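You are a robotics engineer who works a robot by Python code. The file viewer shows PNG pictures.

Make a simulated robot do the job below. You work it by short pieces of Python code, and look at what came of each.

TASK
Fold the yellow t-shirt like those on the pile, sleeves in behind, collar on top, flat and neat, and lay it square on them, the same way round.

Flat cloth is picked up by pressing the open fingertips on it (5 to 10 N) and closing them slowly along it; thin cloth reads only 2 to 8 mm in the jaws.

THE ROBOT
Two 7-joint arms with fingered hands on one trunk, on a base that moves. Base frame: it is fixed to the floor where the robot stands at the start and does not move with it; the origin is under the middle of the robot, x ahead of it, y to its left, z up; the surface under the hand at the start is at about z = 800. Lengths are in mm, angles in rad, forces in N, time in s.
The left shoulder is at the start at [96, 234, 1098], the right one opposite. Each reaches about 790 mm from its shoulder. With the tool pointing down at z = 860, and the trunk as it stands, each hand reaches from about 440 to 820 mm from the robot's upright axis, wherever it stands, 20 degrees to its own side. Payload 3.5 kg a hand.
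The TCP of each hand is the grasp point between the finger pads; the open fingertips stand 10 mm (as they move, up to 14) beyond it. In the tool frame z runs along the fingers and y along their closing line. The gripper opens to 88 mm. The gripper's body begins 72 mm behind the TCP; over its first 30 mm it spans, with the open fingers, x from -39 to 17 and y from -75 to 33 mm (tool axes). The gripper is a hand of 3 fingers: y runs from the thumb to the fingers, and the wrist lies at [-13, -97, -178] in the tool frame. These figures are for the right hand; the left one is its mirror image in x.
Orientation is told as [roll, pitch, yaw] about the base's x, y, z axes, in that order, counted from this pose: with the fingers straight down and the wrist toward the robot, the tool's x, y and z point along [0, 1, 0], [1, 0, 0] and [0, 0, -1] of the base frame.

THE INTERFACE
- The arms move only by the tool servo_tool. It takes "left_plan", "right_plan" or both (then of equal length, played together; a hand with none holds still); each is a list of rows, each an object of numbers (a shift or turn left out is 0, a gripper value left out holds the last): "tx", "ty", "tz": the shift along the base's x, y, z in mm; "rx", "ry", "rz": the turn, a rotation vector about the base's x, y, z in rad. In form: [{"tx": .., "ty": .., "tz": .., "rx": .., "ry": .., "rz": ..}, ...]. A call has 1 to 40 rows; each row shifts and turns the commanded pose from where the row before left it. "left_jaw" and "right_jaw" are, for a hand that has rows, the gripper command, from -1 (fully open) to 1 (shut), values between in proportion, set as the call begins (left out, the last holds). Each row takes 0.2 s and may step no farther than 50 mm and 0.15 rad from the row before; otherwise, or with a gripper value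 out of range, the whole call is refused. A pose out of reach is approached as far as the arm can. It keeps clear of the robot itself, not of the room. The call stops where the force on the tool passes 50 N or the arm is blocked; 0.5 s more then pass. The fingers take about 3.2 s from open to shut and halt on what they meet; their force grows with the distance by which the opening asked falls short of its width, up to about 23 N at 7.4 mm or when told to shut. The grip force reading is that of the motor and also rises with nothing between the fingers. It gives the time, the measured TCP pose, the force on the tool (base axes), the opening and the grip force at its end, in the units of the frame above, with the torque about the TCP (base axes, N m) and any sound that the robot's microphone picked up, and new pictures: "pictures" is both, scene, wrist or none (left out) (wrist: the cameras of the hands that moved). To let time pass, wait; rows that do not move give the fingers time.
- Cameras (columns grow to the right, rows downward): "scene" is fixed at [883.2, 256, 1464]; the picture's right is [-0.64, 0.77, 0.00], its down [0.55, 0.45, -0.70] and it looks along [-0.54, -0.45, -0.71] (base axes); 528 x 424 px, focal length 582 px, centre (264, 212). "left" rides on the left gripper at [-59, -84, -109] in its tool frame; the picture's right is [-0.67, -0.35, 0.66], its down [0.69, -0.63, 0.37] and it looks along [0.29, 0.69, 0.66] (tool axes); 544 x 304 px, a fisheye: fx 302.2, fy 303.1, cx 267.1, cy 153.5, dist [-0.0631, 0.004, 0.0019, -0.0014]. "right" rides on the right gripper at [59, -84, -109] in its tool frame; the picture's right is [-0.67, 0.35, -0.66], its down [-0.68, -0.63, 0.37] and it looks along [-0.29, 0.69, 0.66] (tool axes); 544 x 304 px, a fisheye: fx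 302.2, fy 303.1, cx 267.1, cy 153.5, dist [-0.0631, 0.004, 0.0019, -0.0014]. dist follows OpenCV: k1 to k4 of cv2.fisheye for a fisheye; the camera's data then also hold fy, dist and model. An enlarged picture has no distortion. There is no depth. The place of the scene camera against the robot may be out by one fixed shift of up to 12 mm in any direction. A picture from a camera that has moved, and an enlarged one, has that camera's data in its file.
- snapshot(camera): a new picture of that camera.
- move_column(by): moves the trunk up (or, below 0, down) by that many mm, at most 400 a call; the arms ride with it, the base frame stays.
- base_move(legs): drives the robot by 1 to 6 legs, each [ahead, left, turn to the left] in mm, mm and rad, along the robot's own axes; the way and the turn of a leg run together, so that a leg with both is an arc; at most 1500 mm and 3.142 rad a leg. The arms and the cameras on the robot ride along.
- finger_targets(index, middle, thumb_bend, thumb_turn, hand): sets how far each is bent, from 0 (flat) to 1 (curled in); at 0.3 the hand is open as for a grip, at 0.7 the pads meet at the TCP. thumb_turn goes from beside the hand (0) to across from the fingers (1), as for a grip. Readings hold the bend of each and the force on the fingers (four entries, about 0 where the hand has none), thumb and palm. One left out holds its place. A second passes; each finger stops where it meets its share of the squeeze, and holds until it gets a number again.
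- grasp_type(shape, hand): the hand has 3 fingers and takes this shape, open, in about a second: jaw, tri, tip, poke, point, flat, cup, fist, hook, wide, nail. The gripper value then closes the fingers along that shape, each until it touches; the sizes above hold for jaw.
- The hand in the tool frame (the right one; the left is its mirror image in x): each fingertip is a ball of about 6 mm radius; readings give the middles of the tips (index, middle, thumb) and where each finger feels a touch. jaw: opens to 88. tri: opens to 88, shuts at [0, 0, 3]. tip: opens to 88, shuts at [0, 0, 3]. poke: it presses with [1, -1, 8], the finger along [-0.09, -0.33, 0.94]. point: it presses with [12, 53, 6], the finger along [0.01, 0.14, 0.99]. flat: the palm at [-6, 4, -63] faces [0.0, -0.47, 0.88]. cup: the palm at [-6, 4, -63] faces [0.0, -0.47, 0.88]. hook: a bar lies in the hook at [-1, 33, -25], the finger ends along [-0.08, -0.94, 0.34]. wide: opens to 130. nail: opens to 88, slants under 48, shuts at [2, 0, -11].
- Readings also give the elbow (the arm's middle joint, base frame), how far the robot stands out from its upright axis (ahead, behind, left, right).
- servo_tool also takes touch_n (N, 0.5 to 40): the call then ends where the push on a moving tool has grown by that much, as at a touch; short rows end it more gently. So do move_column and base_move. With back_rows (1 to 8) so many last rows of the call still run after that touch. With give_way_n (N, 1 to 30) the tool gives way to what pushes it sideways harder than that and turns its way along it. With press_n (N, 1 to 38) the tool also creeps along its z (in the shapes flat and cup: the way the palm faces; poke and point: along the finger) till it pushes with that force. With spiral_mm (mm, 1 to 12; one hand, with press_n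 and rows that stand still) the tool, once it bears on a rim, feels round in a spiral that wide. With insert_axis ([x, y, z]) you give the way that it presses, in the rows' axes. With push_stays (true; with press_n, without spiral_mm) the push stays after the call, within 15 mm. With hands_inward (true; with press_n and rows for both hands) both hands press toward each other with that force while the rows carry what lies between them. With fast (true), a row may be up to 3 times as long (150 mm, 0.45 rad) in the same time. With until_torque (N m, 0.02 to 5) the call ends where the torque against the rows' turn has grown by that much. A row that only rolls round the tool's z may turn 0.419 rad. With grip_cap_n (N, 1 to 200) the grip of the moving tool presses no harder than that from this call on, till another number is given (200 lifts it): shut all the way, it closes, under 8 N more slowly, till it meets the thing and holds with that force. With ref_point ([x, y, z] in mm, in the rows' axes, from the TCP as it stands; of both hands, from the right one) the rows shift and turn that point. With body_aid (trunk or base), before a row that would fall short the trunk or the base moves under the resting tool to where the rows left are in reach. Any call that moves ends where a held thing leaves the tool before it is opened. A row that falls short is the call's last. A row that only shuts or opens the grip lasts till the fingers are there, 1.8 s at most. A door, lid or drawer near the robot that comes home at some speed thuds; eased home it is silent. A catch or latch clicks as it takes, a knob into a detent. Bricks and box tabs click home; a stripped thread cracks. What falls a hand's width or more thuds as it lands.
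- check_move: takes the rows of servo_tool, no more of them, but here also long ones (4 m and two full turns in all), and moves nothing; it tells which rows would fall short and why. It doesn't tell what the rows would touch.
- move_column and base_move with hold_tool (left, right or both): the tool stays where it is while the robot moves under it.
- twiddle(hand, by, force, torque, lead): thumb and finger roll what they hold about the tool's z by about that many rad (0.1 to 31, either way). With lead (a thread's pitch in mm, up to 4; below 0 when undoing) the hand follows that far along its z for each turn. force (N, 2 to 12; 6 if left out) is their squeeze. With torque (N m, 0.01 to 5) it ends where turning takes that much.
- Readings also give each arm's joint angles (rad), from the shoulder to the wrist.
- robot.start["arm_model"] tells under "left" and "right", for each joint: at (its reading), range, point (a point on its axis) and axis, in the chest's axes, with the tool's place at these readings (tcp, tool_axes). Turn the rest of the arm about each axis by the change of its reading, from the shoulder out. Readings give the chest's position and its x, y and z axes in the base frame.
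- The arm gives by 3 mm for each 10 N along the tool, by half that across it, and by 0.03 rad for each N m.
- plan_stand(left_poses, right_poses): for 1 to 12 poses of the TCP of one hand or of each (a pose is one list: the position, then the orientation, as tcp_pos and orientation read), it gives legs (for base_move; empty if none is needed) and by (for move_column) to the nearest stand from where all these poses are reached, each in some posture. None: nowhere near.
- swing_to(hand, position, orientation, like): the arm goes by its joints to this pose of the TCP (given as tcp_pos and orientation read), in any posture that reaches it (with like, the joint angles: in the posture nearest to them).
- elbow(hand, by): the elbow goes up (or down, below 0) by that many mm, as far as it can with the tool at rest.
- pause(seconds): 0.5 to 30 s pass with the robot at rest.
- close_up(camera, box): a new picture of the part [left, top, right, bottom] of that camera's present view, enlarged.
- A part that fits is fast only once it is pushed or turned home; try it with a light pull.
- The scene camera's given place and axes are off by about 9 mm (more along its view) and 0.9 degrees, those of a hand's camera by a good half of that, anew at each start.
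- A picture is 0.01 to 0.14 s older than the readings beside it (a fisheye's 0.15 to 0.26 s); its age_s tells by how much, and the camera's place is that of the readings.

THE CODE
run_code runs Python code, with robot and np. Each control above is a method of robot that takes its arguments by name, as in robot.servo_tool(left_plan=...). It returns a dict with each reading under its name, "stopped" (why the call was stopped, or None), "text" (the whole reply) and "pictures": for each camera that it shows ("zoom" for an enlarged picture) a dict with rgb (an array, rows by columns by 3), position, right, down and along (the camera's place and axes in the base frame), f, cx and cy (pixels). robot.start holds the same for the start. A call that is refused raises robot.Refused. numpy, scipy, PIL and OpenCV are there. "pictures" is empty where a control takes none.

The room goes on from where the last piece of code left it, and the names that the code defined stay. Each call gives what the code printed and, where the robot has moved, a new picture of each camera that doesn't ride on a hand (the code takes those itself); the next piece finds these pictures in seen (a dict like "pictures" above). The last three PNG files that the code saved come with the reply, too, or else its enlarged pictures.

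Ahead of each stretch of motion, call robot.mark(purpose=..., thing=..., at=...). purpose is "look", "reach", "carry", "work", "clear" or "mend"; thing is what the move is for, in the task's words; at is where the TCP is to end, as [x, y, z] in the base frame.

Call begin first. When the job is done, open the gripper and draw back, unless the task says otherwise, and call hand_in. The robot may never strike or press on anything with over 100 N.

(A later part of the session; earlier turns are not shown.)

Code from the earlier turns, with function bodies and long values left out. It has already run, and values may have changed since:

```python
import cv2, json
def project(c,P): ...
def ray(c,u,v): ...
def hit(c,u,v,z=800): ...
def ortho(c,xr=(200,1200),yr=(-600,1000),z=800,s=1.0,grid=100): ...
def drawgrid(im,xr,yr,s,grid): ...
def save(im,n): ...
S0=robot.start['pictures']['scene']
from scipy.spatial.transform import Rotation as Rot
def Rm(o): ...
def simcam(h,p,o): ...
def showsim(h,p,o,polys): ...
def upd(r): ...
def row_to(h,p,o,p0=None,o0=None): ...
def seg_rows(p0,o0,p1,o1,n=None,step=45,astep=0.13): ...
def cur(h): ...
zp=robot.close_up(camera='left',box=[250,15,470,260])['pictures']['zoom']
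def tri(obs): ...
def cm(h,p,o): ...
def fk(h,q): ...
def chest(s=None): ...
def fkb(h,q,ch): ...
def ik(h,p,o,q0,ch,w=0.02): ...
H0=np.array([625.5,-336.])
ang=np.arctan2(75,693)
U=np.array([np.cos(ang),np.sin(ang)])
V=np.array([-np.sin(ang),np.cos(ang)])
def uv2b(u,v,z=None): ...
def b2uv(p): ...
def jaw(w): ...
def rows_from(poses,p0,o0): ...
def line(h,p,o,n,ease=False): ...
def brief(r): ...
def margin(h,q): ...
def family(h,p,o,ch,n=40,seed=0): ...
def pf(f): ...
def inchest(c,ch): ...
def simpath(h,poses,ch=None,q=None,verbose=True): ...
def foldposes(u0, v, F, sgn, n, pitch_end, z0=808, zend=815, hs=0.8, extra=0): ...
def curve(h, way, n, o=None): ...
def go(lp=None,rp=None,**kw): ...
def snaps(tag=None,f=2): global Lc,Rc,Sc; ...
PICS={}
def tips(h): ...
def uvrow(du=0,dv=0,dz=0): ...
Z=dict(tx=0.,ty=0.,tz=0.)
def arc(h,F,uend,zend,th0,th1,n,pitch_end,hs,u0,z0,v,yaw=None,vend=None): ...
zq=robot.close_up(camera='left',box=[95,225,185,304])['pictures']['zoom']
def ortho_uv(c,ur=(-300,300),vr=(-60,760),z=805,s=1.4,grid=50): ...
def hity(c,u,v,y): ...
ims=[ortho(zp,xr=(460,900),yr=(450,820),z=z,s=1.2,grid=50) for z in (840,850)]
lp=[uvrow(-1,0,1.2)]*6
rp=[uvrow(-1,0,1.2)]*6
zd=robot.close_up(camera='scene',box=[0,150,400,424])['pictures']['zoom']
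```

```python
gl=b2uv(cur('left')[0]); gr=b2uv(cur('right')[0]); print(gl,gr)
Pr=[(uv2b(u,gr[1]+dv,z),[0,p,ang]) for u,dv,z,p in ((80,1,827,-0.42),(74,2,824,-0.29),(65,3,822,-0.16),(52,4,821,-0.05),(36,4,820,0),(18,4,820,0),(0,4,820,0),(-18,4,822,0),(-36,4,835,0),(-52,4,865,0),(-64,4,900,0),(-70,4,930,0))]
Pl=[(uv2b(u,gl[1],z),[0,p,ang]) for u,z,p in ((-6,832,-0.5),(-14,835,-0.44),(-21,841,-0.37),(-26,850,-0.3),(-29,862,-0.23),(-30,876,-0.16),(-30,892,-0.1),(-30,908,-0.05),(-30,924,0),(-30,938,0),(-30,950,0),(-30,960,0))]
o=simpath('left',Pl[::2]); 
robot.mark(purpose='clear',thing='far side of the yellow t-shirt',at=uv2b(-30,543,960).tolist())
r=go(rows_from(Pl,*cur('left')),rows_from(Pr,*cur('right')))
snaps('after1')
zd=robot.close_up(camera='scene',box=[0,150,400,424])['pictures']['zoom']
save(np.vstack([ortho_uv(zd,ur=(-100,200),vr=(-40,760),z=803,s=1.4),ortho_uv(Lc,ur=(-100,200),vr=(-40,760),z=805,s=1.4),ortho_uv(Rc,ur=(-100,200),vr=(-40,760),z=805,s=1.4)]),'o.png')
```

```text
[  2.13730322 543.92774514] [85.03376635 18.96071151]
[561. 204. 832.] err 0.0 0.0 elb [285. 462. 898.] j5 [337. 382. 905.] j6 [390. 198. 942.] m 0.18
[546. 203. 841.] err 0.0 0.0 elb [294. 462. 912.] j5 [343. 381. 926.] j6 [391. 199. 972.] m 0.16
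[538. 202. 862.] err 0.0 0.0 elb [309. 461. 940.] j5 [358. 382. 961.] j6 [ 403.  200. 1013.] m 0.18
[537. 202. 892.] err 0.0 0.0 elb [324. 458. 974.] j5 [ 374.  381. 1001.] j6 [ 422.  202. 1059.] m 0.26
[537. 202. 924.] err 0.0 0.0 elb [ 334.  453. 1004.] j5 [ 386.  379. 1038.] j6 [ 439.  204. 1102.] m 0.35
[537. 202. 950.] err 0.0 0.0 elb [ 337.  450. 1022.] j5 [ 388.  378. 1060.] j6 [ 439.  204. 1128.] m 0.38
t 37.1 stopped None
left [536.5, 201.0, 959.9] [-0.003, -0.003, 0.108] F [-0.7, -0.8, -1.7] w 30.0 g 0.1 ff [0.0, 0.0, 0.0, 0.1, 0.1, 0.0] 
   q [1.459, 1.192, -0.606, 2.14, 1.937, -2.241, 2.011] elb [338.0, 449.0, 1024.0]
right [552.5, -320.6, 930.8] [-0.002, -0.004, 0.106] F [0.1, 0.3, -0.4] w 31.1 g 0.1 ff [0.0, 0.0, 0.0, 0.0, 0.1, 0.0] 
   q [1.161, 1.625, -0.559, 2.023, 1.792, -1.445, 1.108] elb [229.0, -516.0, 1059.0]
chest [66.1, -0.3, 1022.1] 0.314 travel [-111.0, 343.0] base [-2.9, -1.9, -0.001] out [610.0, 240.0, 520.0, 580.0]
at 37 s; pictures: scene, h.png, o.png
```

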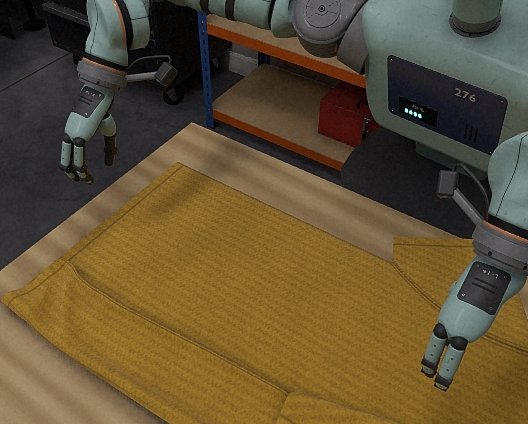

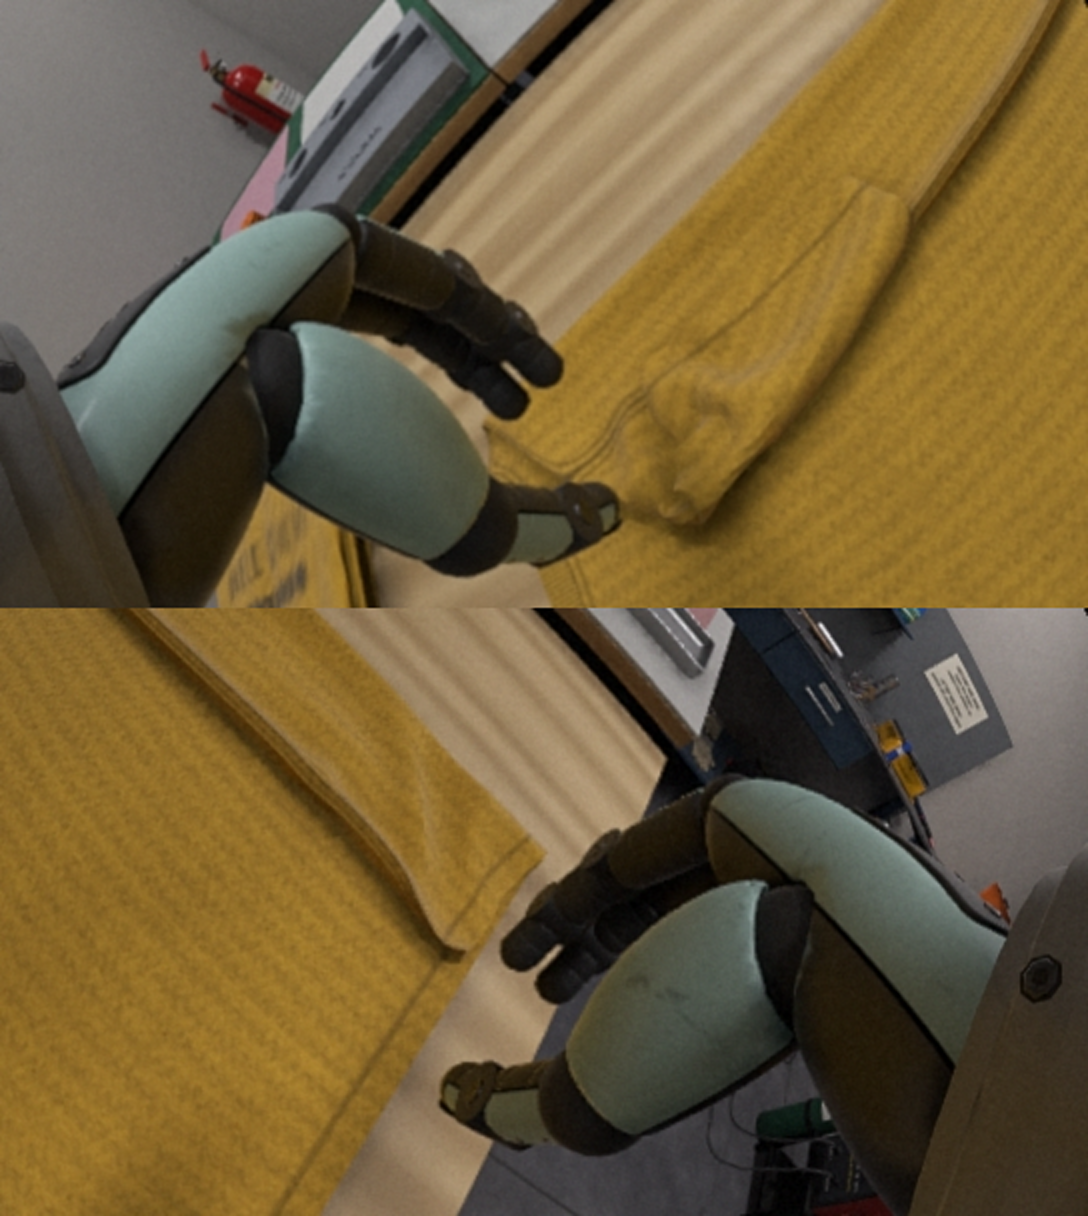

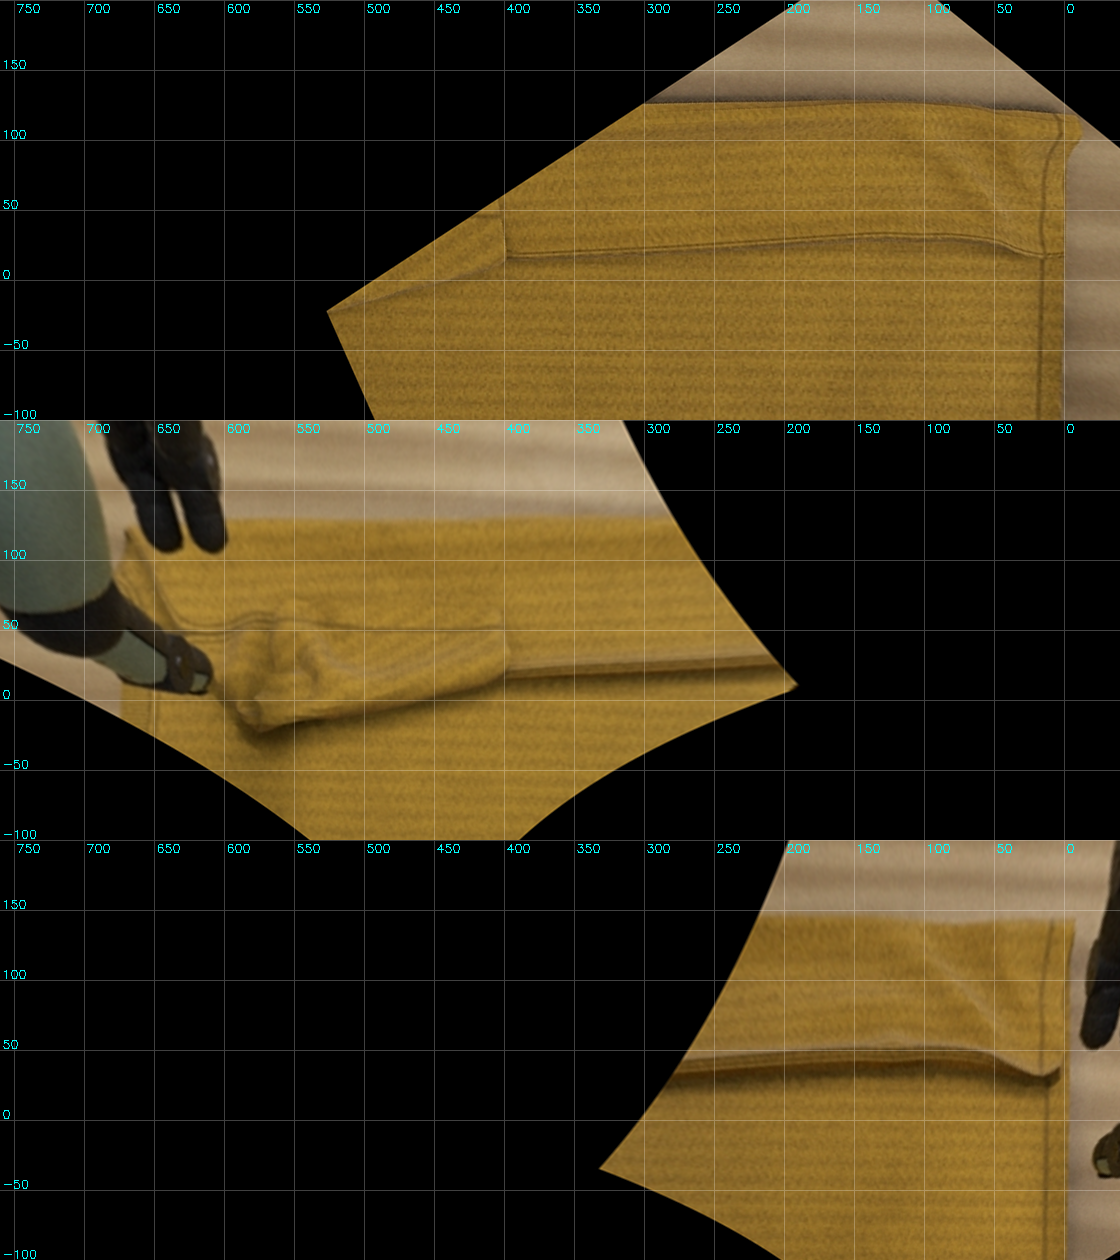

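```python
a=robot.close_up(camera='left',box=[230,80,470,300])['pictures']['zoom']; save(cv2.resize(a['rgb'],None,fx=1.8,fy=1.8,interpolation=cv2.INTER_CUBIC),'z1.png')
b=robot.close_up(camera='right',box=[130,50,290,200])['pictures']['zoom']; save(cv2.resize(b['rgb'],None,fx=1.5,fy=1.5,interpolation=cv2.INTER_CUBIC),'z2.png')
c=robot.close_up(camera='scene',box=[0,240,150,360])['pictures']['zoom']; save(cv2.resize(c['rgb'],None,fx=1.5,fy=1.5,interpolation=cv2.INTER_CUBIC),'z3.png')
```

```text
at 37 s; pictures: z1.png, z2.png, z3.png
```

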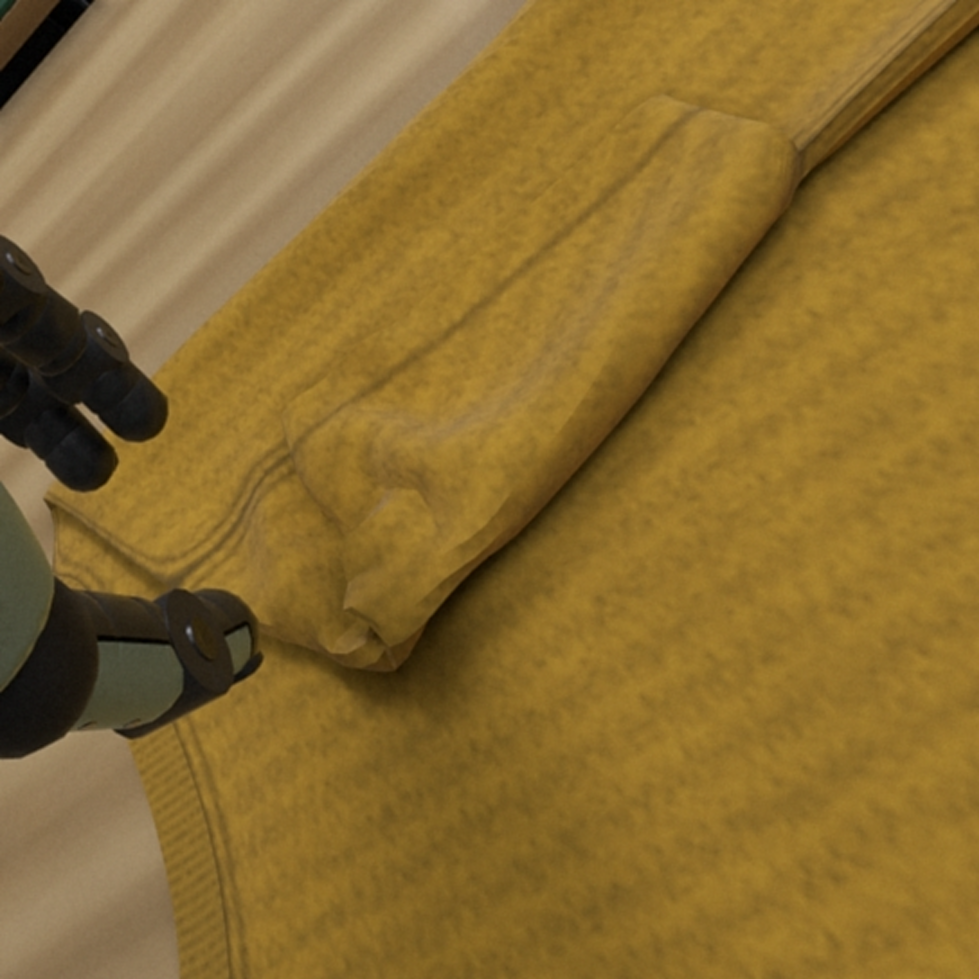

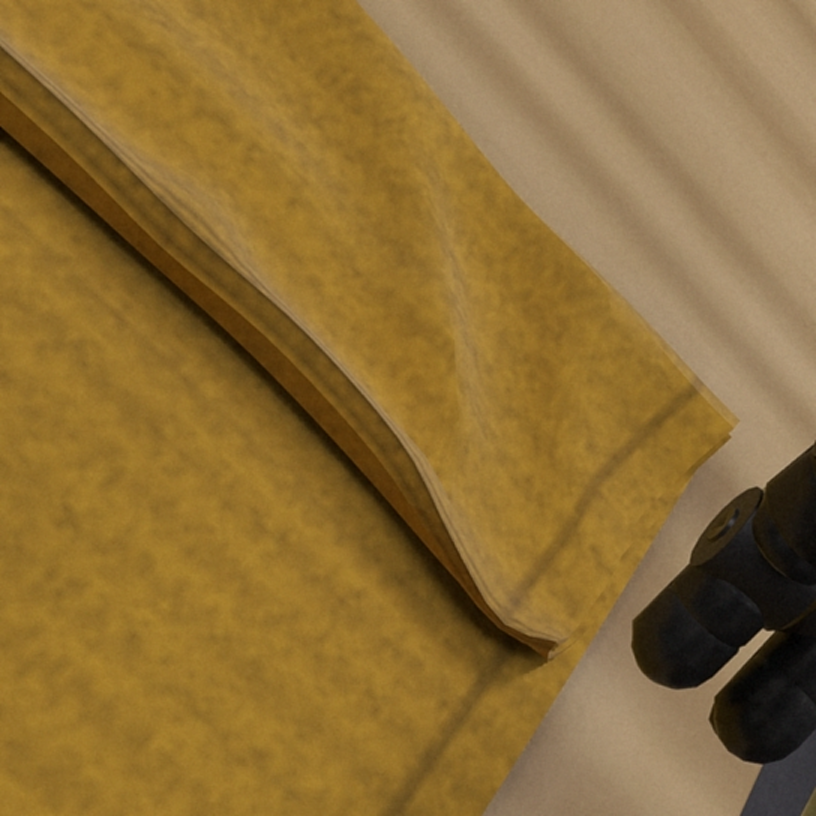

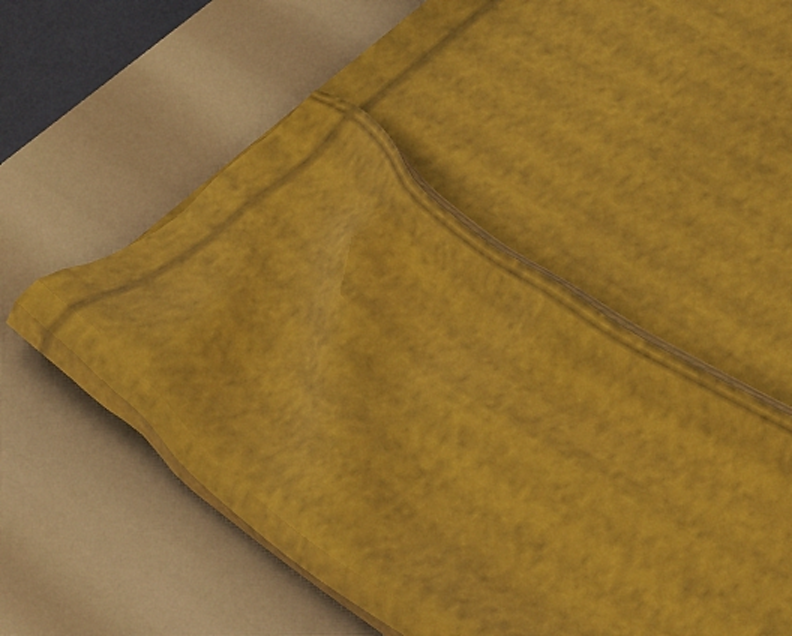

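```python
Lrel=PICS['rel1'][0]; Laf=PICS['after1'][0]; za1=a
def tuv(obs):
    P,e=tri(obs); return np.r_[b2uv(P),P[2]].round(),e
print('armpit',tuv([(Lrel,470,42),(za1,800/1.8,150/1.8),(Sc,288.5,394)]))
print('lower tip',tuv([(Lrel,459,31),(za1,660/1.8,95/1.8)]))
for n,(u,v) in dict(tip=(288,412),hemend=(295,450),bump=(420,490),notch=(345,605),corner=(395,668),loopmid=(600,440),lowtip=(660,95),armpit=(800,150),shoulder=(47,498),seam=(175,585)).items():
    print(n,[b2uv(hit(za1,u/1.8,v/1.8,z)).round() for z in (806,815,825)])
ims=[]
for z in (806,812,818,824):
    ims.append(np.vstack([ortho_uv(c,ur=(-50,110),vr=(360,640),z=z,s=1.3,grid=50) for c in (za1,Lrel,zd)]))
save(np.hstack(ims),'o.png')
```

```text
armpit (array([ 20., 399., 808.]), [np.float64(1.1), np.float64(1.5), np.float64(0.5)])
lower tip (array([ 56., 395., 807.]), [np.float64(10.9), np.float64(10.9)])
tip [array([ 68., 558.]), array([ 62., 555.]), array([ 55., 552.])]
hemend [array([ 54., 563.]), array([ 48., 560.]), array([ 42., 557.])]
bump [array([ 14., 537.]), array([  9., 535.]), array([  5., 533.])]
notch [array([  0., 577.]), array([ -4., 574.]), array([ -8., 571.])]
corner [array([-23., 574.]), array([-27., 571.]), array([-30., 568.])]
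loopmid [array([ -8., 488.]), array([-12., 488.]), array([-16., 488.])]
lowtip [array([ 63., 404.]), array([ 57., 407.]), array([ 50., 410.])]
armpit [array([ 20., 398.]), array([ 15., 401.]), array([ 10., 404.])]
shoulder [array([119., 668.]), array([111., 662.]), array([102., 655.])]
seam [array([ 45., 629.]), array([ 40., 624.]), array([ 34., 619.])]
at 37 s; pictures: o.png
```

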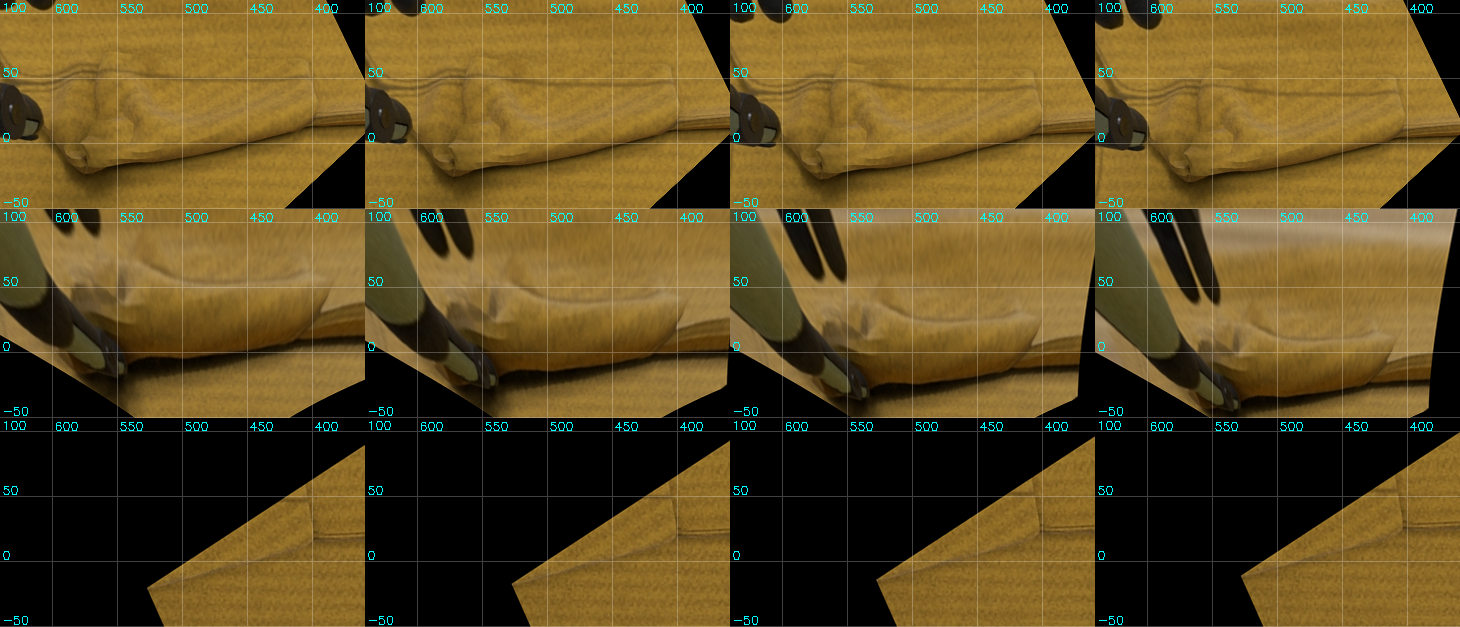

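```python
TB=np.array([[-160,123.6,896.6,0.52],[-90,82.3,986.4,0.369],[-60,67,1021.5,0.315],[0,38,1091,0.215]])
co=[np.polyfit(TB[:,0],TB[:,i],2) for i in(1,2,3)]
def chest_at(col,bx=-2.9,by=-1.9,hd=0.):
    x,z,p=[np.polyval(c,col) for c in co]; Rz=Rot.from_euler('z',hd).as_matrix()
    return Rz@np.array([x+2.9,0,z])+np.array([bx,by,0]),Rz@Rot.from_euler('y',p).as_matrix()
def feas(h,p,o,ch,q0=None,emin=880):
    best=None
    seeds=[[1.3,0.9,-0.6,1.6,1.5,-1.8,1.2],[1.0,1.3,-1.0,2.1,1.9,-1.8,1.8],[1.7,0.7,-0.7,0.9,1.4,-1.6,0.8]] if q0 is None else [q0]
    for s in seeds:
        q,e,ea=ik(h,np.array(p,float),o,np.array(s),ch,w=0.01)
        sc=(e+100*ea,-margin(h,q))
        if best is None or (round(sc[0]),sc[1])<(round(best[0][0]),best[0][1]): best=(sc,q)
    q=best[1]; return round(best[0][0]),round(margin(h,q),2),q.round(2),fkb(h,q,ch)[2][3].round()
for col in (-60,0,50,100):
    ch=chest_at(col); print(col,ch[0].round())
    print('  ',[(x,feas('left',[x,180,812],[0,0,ang],ch)[:2]) for x in (300,350,400,450,500,700,750,800)])
for col,bx in ((0,-170),(0,-200),(50,-130),(50,-160)):
    ch=chest_at(col,bx); print(col,bx)
    for h,u,v,z,p in (('left',55,540,817,0),('left',-110,540,817,0),('left',-308,535,811,0),('left',-138,535,940,0.1),('left',15,535,830,0.0),('left',15,535,830,0.3),('right',-213,22,811,0),('right',-90,22,822,0.4)):
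        print('   ',h,u,p,feas(h,uv2b(u,v,z),[0,p,ang],ch))
```

```text
-60 [  67.   -2. 1022.]
   [(300, (116, 0.03)), (350, (80, 0.03)), (400, (42, 0.03)), (450, (1, 0.03)), (500, (0, 0.19)), (700, (0, 1.09)), (750, (0, 1.07)), (800, (0, 0.54))]
0 [  38.   -2. 1091.]
   [(300, (69, 0.03)), (350, (34, 0.03)), (400, (0, 0.03)), (450, (0, 0.19)), (500, (0, 0.37)), (700, (0, 1.13)), (750, (0, 0.7)), (800, (24, 0.16))]
50 [  17.   -2. 1145.]
   [(300, (20, 0.03)), (350, (0, 0.05)), (400, (0, 0.2)), (450, (0, 0.36)), (500, (0, 0.54)), (700, (0, 0.85)), (750, (12, 0.16)), (800, (56, 0.16))]
100 [-1.000e+00 -2.000e+00  1.195e+03]
   [(300, (0, 0.11)), (350, (0, 0.23)), (400, (0, 0.38)), (450, (0, 0.54)), (500, (0, 0.73)), (700, (0, 0.23)), (750, (44, 0.16)), (800, (90, 0.16))]
0 -170
    left 55 0 (13, 0.16, array([ 1.59,  0.37, -1.37,  0.2 ,  1.64, -0.85,  0.59]), array([ 227.,  221., 1044.]))
    left -110 0 (0, 0.9, array([ 1.05,  0.78, -0.73,  1.61,  1.07, -1.63,  1.45]), array([152., 386., 959.]))
    left -308 0 (0, 0.13, array([ 0.75,  0.88, -0.78,  2.38,  1.16, -2.17,  2.08]), array([ 83., 432., 922.]))
    left -138 0.1 (0, 0.8, array([ 1.3 ,  0.9 , -0.74,  1.72,  1.57, -1.98,  1.65]), array([ 177.,  397., 1040.]))
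    left 15 0.0 (0, 0.75, array([ 1.49,  0.61, -1.15,  0.79,  1.3 , -1.11,  1.03]), array([ 219.,  301., 1042.]))
    left 15 0.3 (21, 0.16, array([ 1.65,  0.38, -1.35,  0.2 ,  1.86, -1.22,  0.63]), array([ 230.,  219., 1062.]))
    right -213 0 (0, 0.79, array([ 0.7 ,  1.11, -0.45,  1.72,  1.26, -1.28,  0.85]), array([  58., -485.,  972.]))
    right -90 0.4 (7, 0.17, array([ 1.56,  0.58, -1.17,  0.2 ,  1.94, -1.4 ,  0.21]), array([ 225., -288., 1060.]))
0 -200
    left 55 0 (39, 0.16, array([ 1.6 ,  0.37, -1.46,  0.2 ,  1.67, -0.75,  0.59]), array([ 196.,  221., 1043.]))
    left -110 0 (0, 1.06, array([ 1.11,  0.73, -0.75,  1.46,  1.06, -1.55,  1.36]), array([137., 370., 967.]))
    left -308 0 (0, 0.24, array([ 0.79,  0.87, -0.76,  2.28,  1.14, -2.08,  1.98]), array([ 64., 427., 927.]))
    left -138 0.1 (0, 0.94, array([ 1.41,  0.91, -0.88,  1.57,  1.55, -1.82,  1.55]), array([ 157.,  387., 1064.]))
    left 15 0.0 (3, 0.17, array([ 1.61,  0.36, -1.28,  0.21,  1.57, -0.92,  0.62]), array([ 198.,  217., 1052.]))
    left 15 0.3 (45, 0.16, array([ 1.65,  0.38, -1.42,  0.2 ,  1.89, -1.12,  0.61]), array([ 199.,  220., 1061.]))
    right -213 0 (0, 0.93, array([ 0.79,  1.05, -0.5 ,  1.59,  1.27, -1.26,  0.78]), array([  51., -470.,  971.]))
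    right -90 0.4 (30, 0.16, array([ 1.58,  0.57, -1.37,  0.2 ,  2.08, -1.29,  0.18]), array([ 195., -285., 1060.]))
50 -130
    left 55 0 (8, 0.17, array([ 1.44,  0.32, -1.37,  0.2 ,  1.57, -0.76,  0.61]), array([ 239.,  222., 1072.]))
    left -110 0 (0, 0.89, array([ 0.89,  0.74, -0.8 ,  1.62,  0.93, -1.51,  1.46]), array([153., 390., 991.]))
    left -308 0 (0, 0.18, array([ 0.49,  0.79, -0.81,  2.33,  0.86, -2.02,  1.92]), array([ 54., 425., 935.]))
    left -138 0.1 (0, 0.71, array([ 1.1 ,  0.88, -0.76,  1.8 ,  1.43, -1.91,  1.67]), array([ 179.,  406., 1062.]))
    left 15 0.0 (0, 0.82, array([ 1.33,  0.6 , -1.2 ,  0.85,  1.2 , -1.02,  1.11]), array([ 228.,  311., 1071.]))
    left 15 0.3 (14, 0.16, array([ 1.49,  0.33, -1.33,  0.2 ,  1.8 , -1.14,  0.62]), array([ 243.,  220., 1090.]))
    right -213 0 (0, 0.79, array([ 0.56,  1.08, -0.55,  1.72,  1.11, -1.12,  0.85]), array([  60., -486., 1013.]))
    right -90 0.4 (1, 0.19, array([ 1.39,  0.54, -1.06,  0.22,  1.8 , -1.33,  0.19]), array([ 237., -293., 1086.]))
50 -160
    left 55 0 (35, 0.16, array([ 1.45,  0.32, -1.47,  0.2 ,  1.62, -0.67,  0.61]), array([ 208.,  222., 1071.]))
    left -110 0 (0, 1.04, array([ 0.95,  0.7 , -0.81,  1.47,  0.93, -1.44,  1.38]), array([138., 374., 998.]))
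    left -308 0 (0, 0.27, array([ 0.58,  0.8 , -0.82,  2.24,  0.88, -1.95,  1.89]), array([ 46., 424., 948.]))
    left -138 0.1 (0, 0.86, array([ 1.14,  0.82, -0.75,  1.66,  1.39, -1.86,  1.56]), array([ 160.,  389., 1060.]))
    left 15 0.0 (0, 0.36, array([ 1.43,  0.4 , -1.26,  0.39,  1.39, -0.87,  0.78]), array([ 210.,  245., 1078.]))
    left 15 0.3 (38, 0.16, array([ 1.5 ,  0.33, -1.43,  0.2 ,  1.85, -1.05,  0.6 ]), array([ 213.,  220., 1090.]))
    right -213 0 (0, 0.92, array([ 0.65,  1.03, -0.58,  1.59,  1.14, -1.11,  0.78]), array([  53., -472., 1011.]))
    right -90 0.4 (23, 0.16, array([ 1.43,  0.53, -1.35,  0.2 ,  2.04, -1.2 ,  0.15]), array([ 208., -287., 1088.]))
at 37 s; pictures: none, as the robot has not moved
```

```python
print('shelf post',hit(S0,208,128,0).round(),'shelf front',hit(S0,345,170,120).round())
robot.mark(purpose='reach',thing='doubled end of the far sleeve',at=uv2b(50,540,818).tolist())
r=upd(robot.base_move(legs=[[-130,0,0]],hold_tool='left')); brief(r)
lp=curve('left',[uv2b(45,540,900),uv2b(52,540,838)],8,[0,0,ang])
r=go(lp,None,left_jaw=jaw(7))
snaps('prestroke')
z=robot.close_up(camera='left',box=[230,100,430,300])['pictures']['zoom']; im=z['rgb'].copy()
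for t in tips('left'):
    q=project(z,[t[0],t[1],810]); cv2.circle(im,tuple(int(round(k)) for k in q),3,(0,0,255),-1)
save(cv2.resize(im,None,fx=1.6,fy=1.6,interpolation=cv2.INTER_CUBIC),'z1.png')
print([np.r_[b2uv(t),t[2]].round() for t in tips('left')])
```

```text
shelf post [ -465. -1151.     0.] shelf front [-483. -500.  120.]
t 40.2 stopped None
left [535.3, 201.1, 959.8] [-0.003, -0.003, 0.108] F [-1.3, -0.8, 0.7] w 30.0 g 0.1 ff [0.0, 0.0, 0.0, 0.0, 0.1, 0.1] 
   q [1.503, 0.876, -0.546, 1.571, 1.58, -2.126, 1.543] elb [257.0, 378.0, 993.0]
right [421.6, -320.3, 930.2] [-0.002, -0.002, 0.106] F [-1.2, -0.5, 0.4] w 31.1 g 0.0 ff [0.0, 0.0, 0.1, 0.1, 0.0, 0.0] 
   q [1.159, 1.623, -0.56, 2.021, 1.791, -1.443, 1.108] elb [99.0, -516.0, 1059.0]
chest [-65.5, -0.6, 1022.7] 0.313 travel [-112.0, 343.0] base [-131.5, 1.9, -0.001] out [720.0, 240.0, 460.0, 580.0]
t 42.8 stopped None
left [618.1, 207.0, 837.9] [0.0, 0.0, 0.106] F [-0.6, -0.7, 0.8] w 5.9 g 0.0 ff [0.0, 0.0, 0.1, 0.0, 0.0, 0.0] 
   q [1.422, 0.686, -0.6, 1.152, 1.161, -1.623, 1.131] elb [268.0, 335.0, 946.0]
right [422.1, -320.3, 930.1] [0.0, -0.002, 0.108] F [-0.5, -1.1, 0.2] w 31.1 g 0.1 ff [0.0, 0.0, 0.0, 0.0, 0.0, 0.0] 
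   q [1.157, 1.625, -0.559, 2.023, 1.791, -1.442, 1.108] elb [98.0, -516.0, 1059.0]
chest [-64.4, -0.7, 1022.6] 0.313 travel [-112.0, 343.0] base [-131.3, 1.9, -0.001] out [790.0, 240.0, 410.0, 580.0]
[array([ 60., 536., 834.]), array([ 60., 549., 835.]), array([ 41., 541., 835.])]
at 43 s; pictures: scene, h.png, z1.png
```

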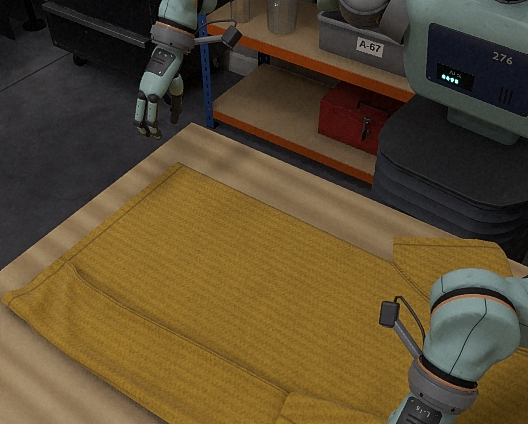

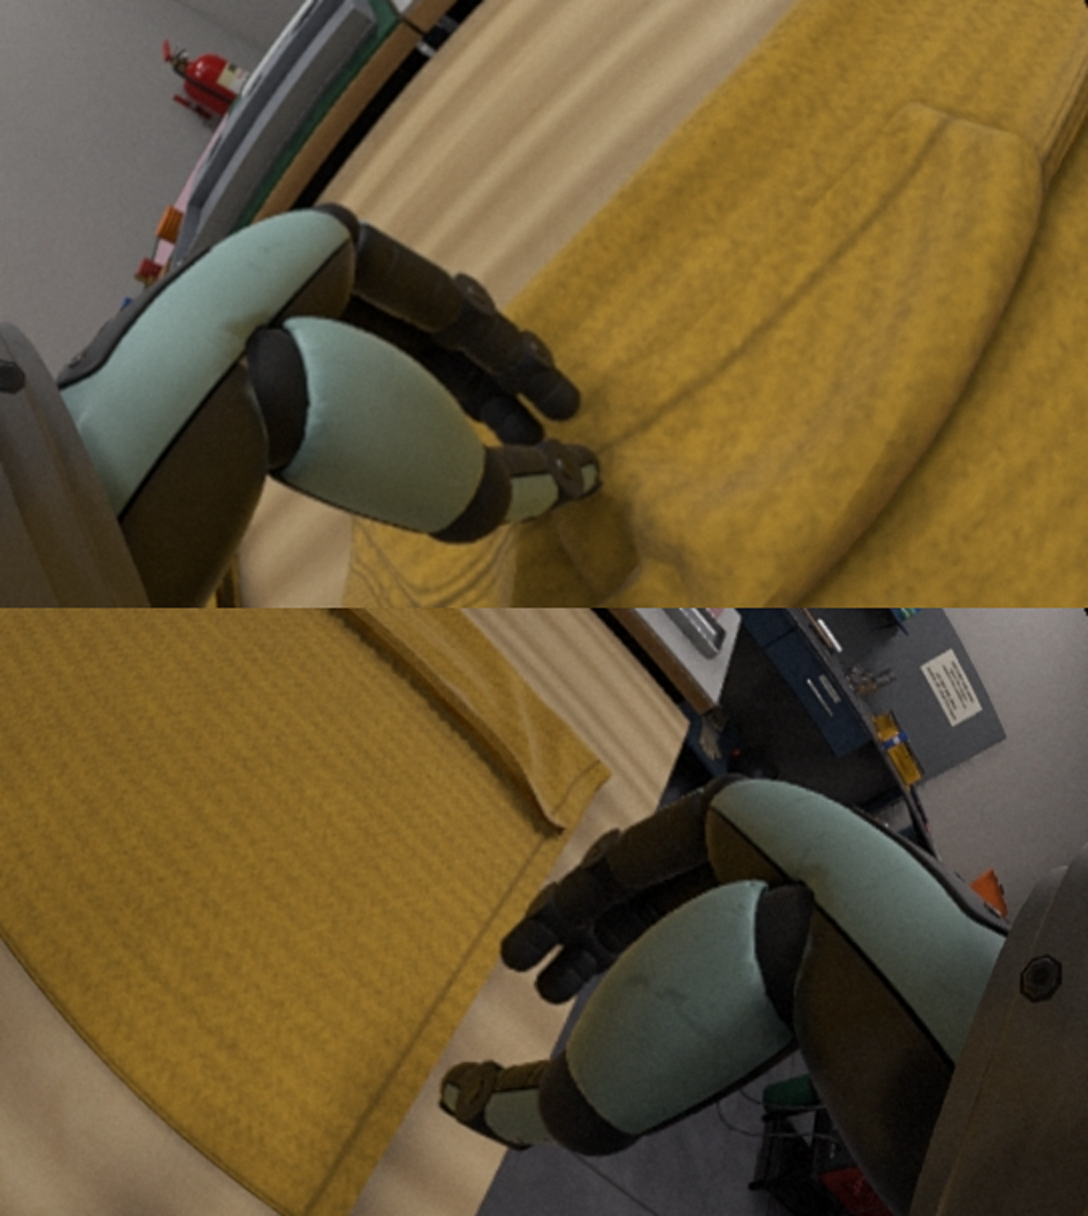

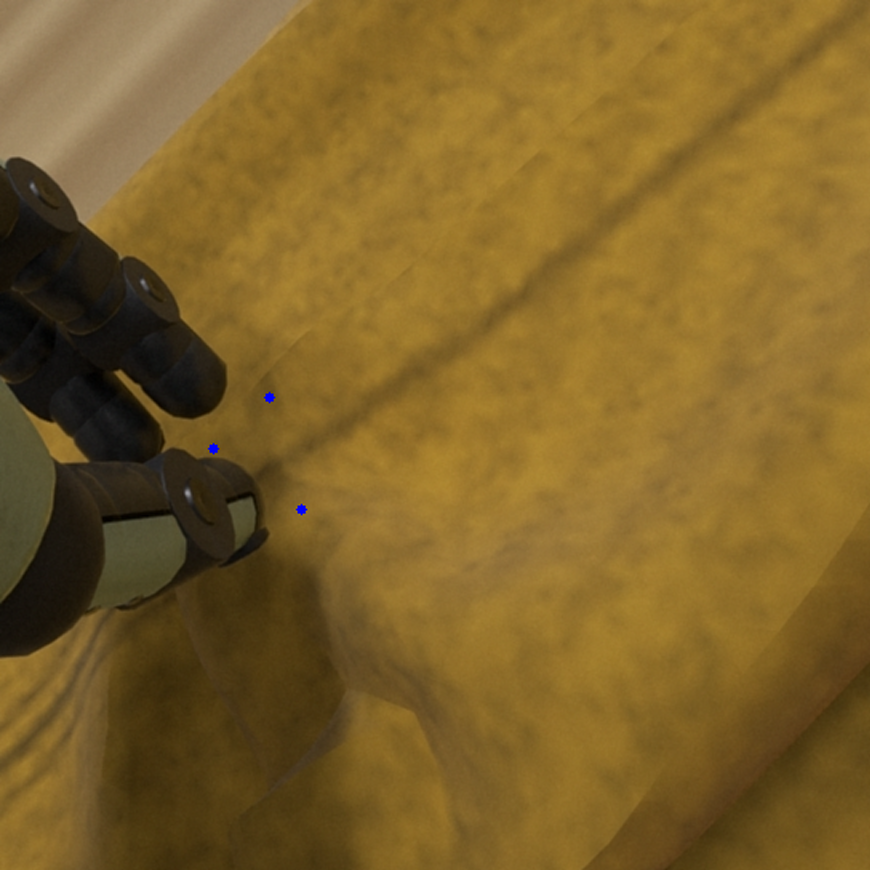

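```python
robot.mark(purpose='work',thing='smooth out the far sleeve of the yellow t-shirt',at=uv2b(-115,535,817).tolist())
r=go([uvrow(-1,0,-9),uvrow(-1,0,-7),uvrow(-1,0,-4.5),Z,Z,Z],None)
snaps('touch')
```

```text
t 44.1 stopped None
left [615.2, 206.3, 817.2] [0.0, 0.0, 0.106] F [0.7, -0.9, 2.5] w 6.3 g 0.1 ff [0.0, 0.1, 0.0, 0.0, 0.0, 0.0] 
   q [1.386, 0.681, -0.609, 1.164, 1.127, -1.585, 1.133] elb [264.0, 337.0, 935.0]
right [422.1, -320.5, 930.0] [0.0, -0.002, 0.106] F [-0.5, -1.1, 0.2] w 31.1 g 0.0 ff [0.0, 0.1, 0.0, 0.0, 0.0, 0.0] 
   q [1.157, 1.625, -0.559, 2.023, 1.791, -1.442, 1.108] elb [98.0, -516.0, 1059.0]
chest [-64.5, -0.8, 1022.6] 0.313 travel [-112.0, 343.0] base [-131.3, 1.9, -0.001] out [790.0, 240.0, 410.0, 580.0]
at 44 s; pictures: scene, h.png
```

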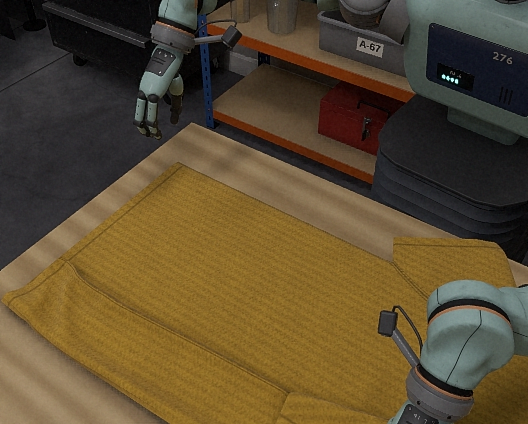

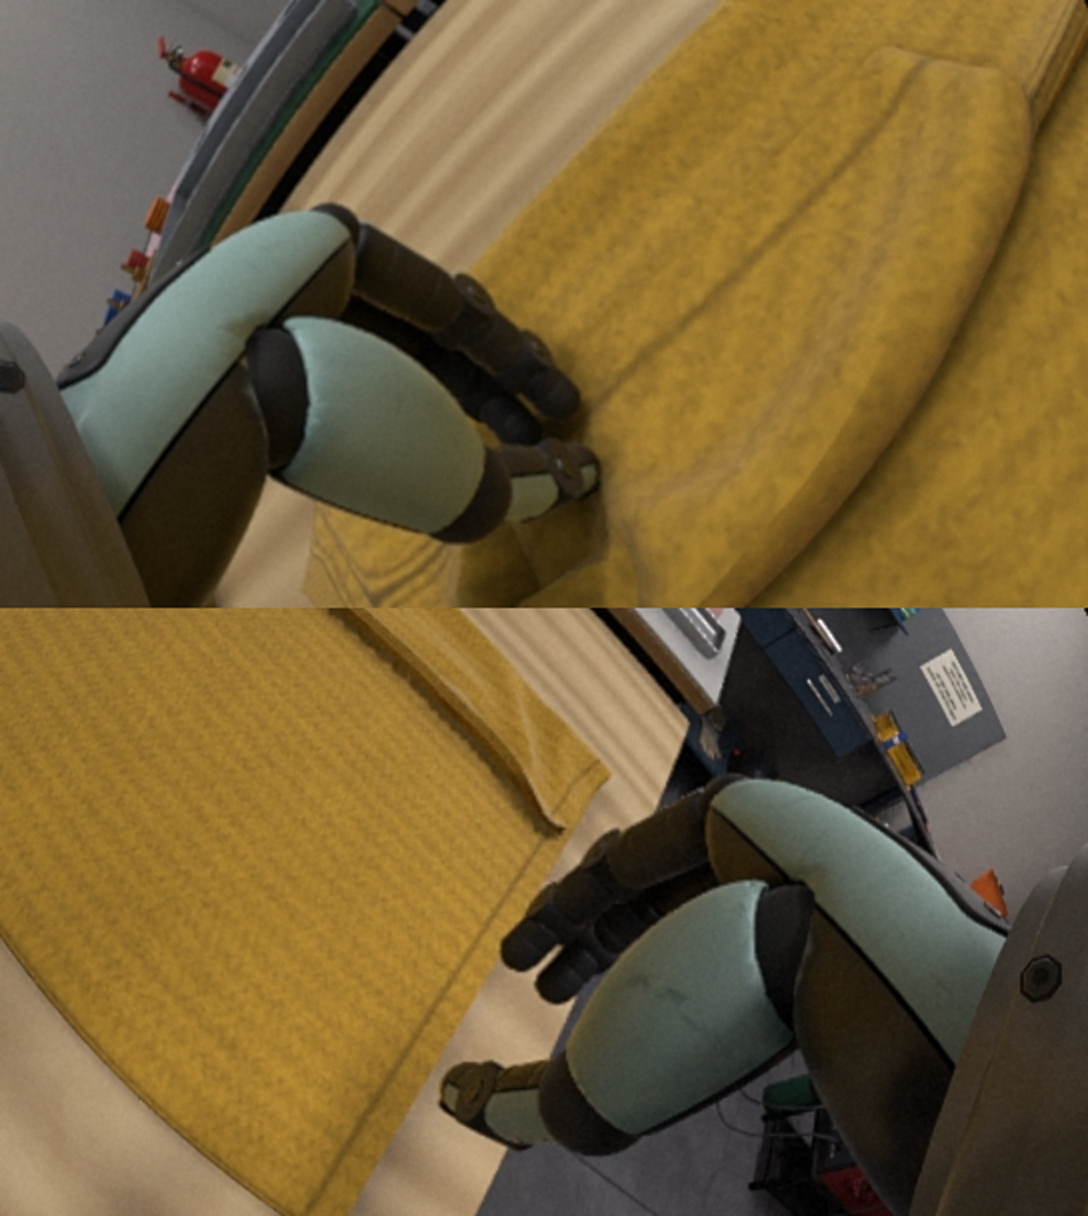

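```python
def lview(name='o.png',ur=(-170,170),vr=(330,740),z=810):
    save(ortho_uv(Lc,ur=ur,vr=vr,z=z,s=2,grid=50),name)
r=go([uvrow(-6)]+[uvrow(-9)]*6,None)
snaps('stroke1'); lview()
```

```text
t 45.9 stopped None
left [555.8, 199.9, 817.7] [-0.002, -0.002, 0.108] F [1.4, -0.4, 0.7] w 6.3 g 0.1 ff [0.0, 0.0, 0.0, 0.0, 0.0, 0.0] 
   q [1.25, 0.777, -0.585, 1.525, 1.201, -1.777, 1.365] elb [239.0, 374.0, 914.0]
right [422.0, -320.3, 930.1] [0.0, -0.002, 0.106] F [-0.7, -1.1, 0.1] w 31.1 g 0.1 ff [0.0, 0.0, 0.0, 0.0, 0.0, 0.1] 
   q [1.159, 1.623, -0.559, 2.023, 1.791, -1.442, 1.108] elb [99.0, -516.0, 1059.0]
chest [-64.7, -0.6, 1022.7] 0.313 travel [-112.0, 343.0] base [-131.3, 1.9, -0.001] out [730.0, 240.0, 450.0, 580.0]
at 46 s; pictures: scene, h.png, o.png
```

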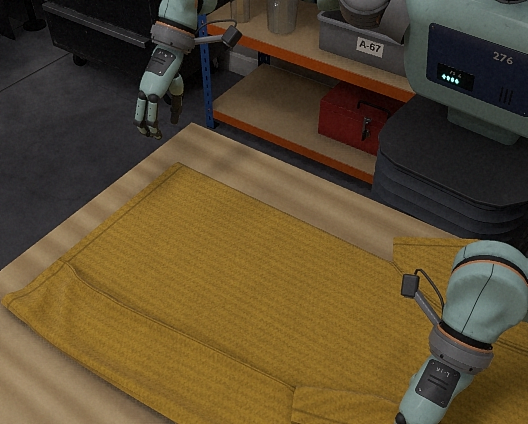

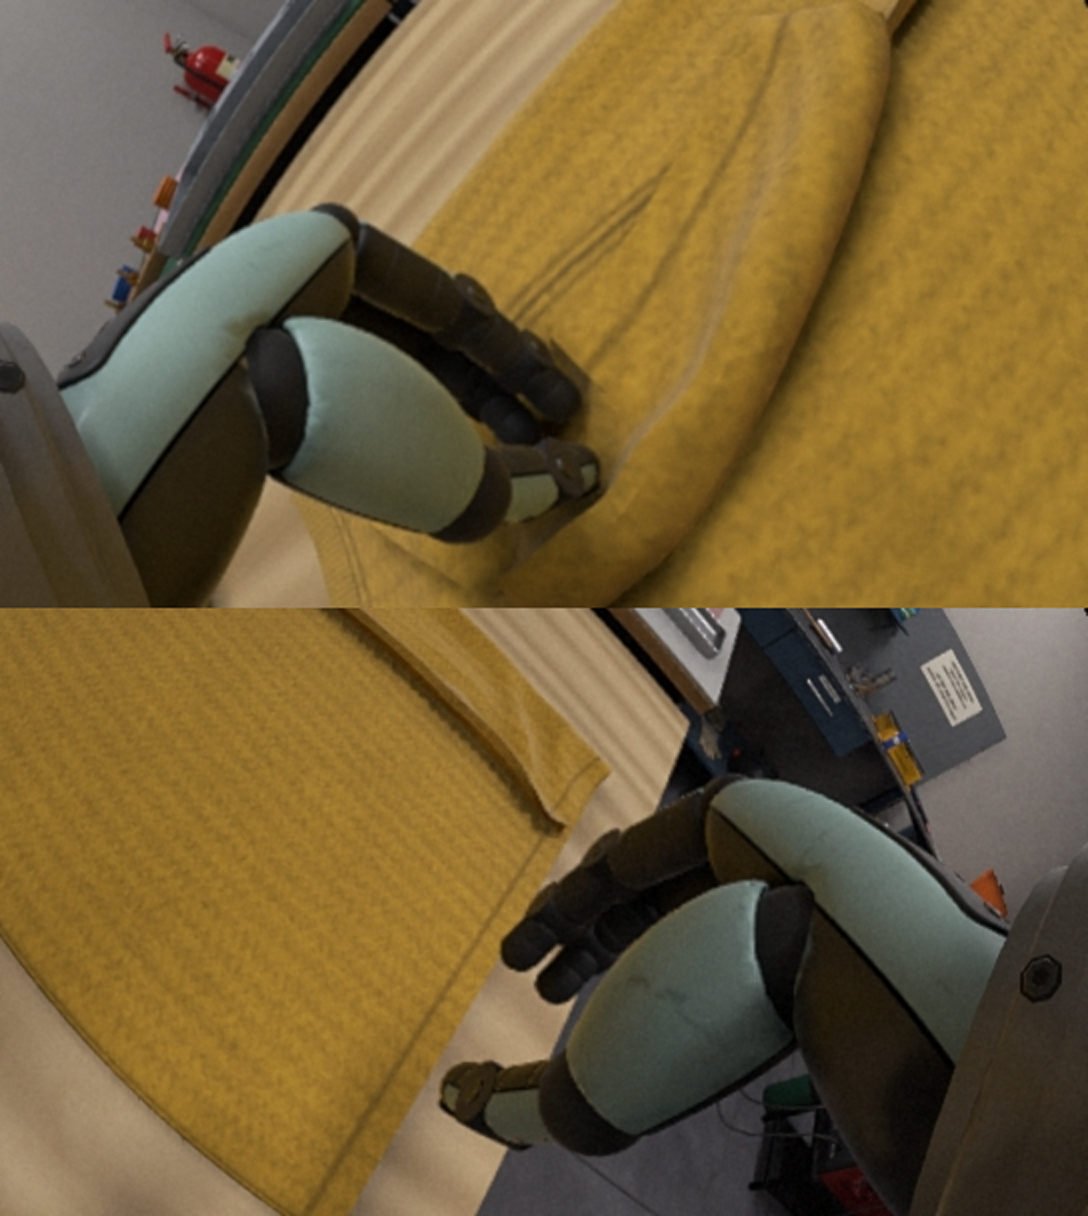

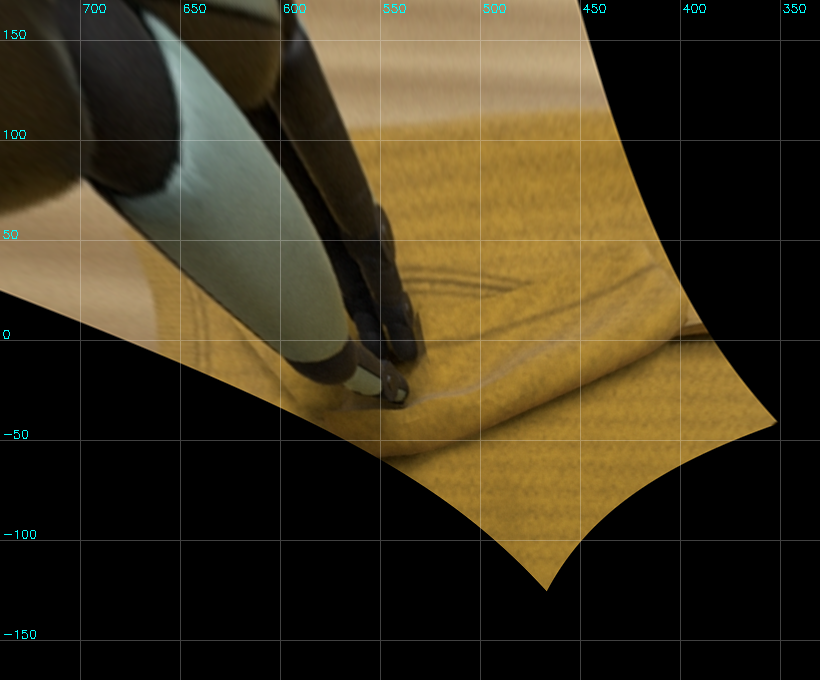

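```python
r=go([uvrow(-3,0,2.5)]+[uvrow(-10,-1.5)]*6,None)
snaps('stroke2'); lview()
```

```text
t 47.9 stopped None
left [494.2, 184.2, 819.8] [-0.002, 0.0, 0.108] F [1.6, -0.8, -0.2] w 6.3 g 0.0 ff [0.0, 0.0, 0.0, 0.0, 0.0, 0.0] 
   q [1.166, 0.84, -0.588, 1.82, 1.293, -1.96, 1.613] elb [220.0, 396.0, 904.0]
right [422.1, -320.3, 930.0] [0.0, -0.002, 0.106] F [-0.5, -1.1, 0.2] w 31.1 g 0.1 ff [0.1, 0.1, 0.0, 0.0, 0.0, 0.0] 
   q [1.159, 1.623, -0.56, 2.023, 1.791, -1.443, 1.108] elb [99.0, -516.0, 1059.0]
chest [-64.8, -0.6, 1022.7] 0.313 travel [-112.0, 343.0] base [-131.3, 1.9, -0.001] out [670.0, 240.0, 470.0, 580.0]
at 48 s; pictures: scene, h.png, o.png
```

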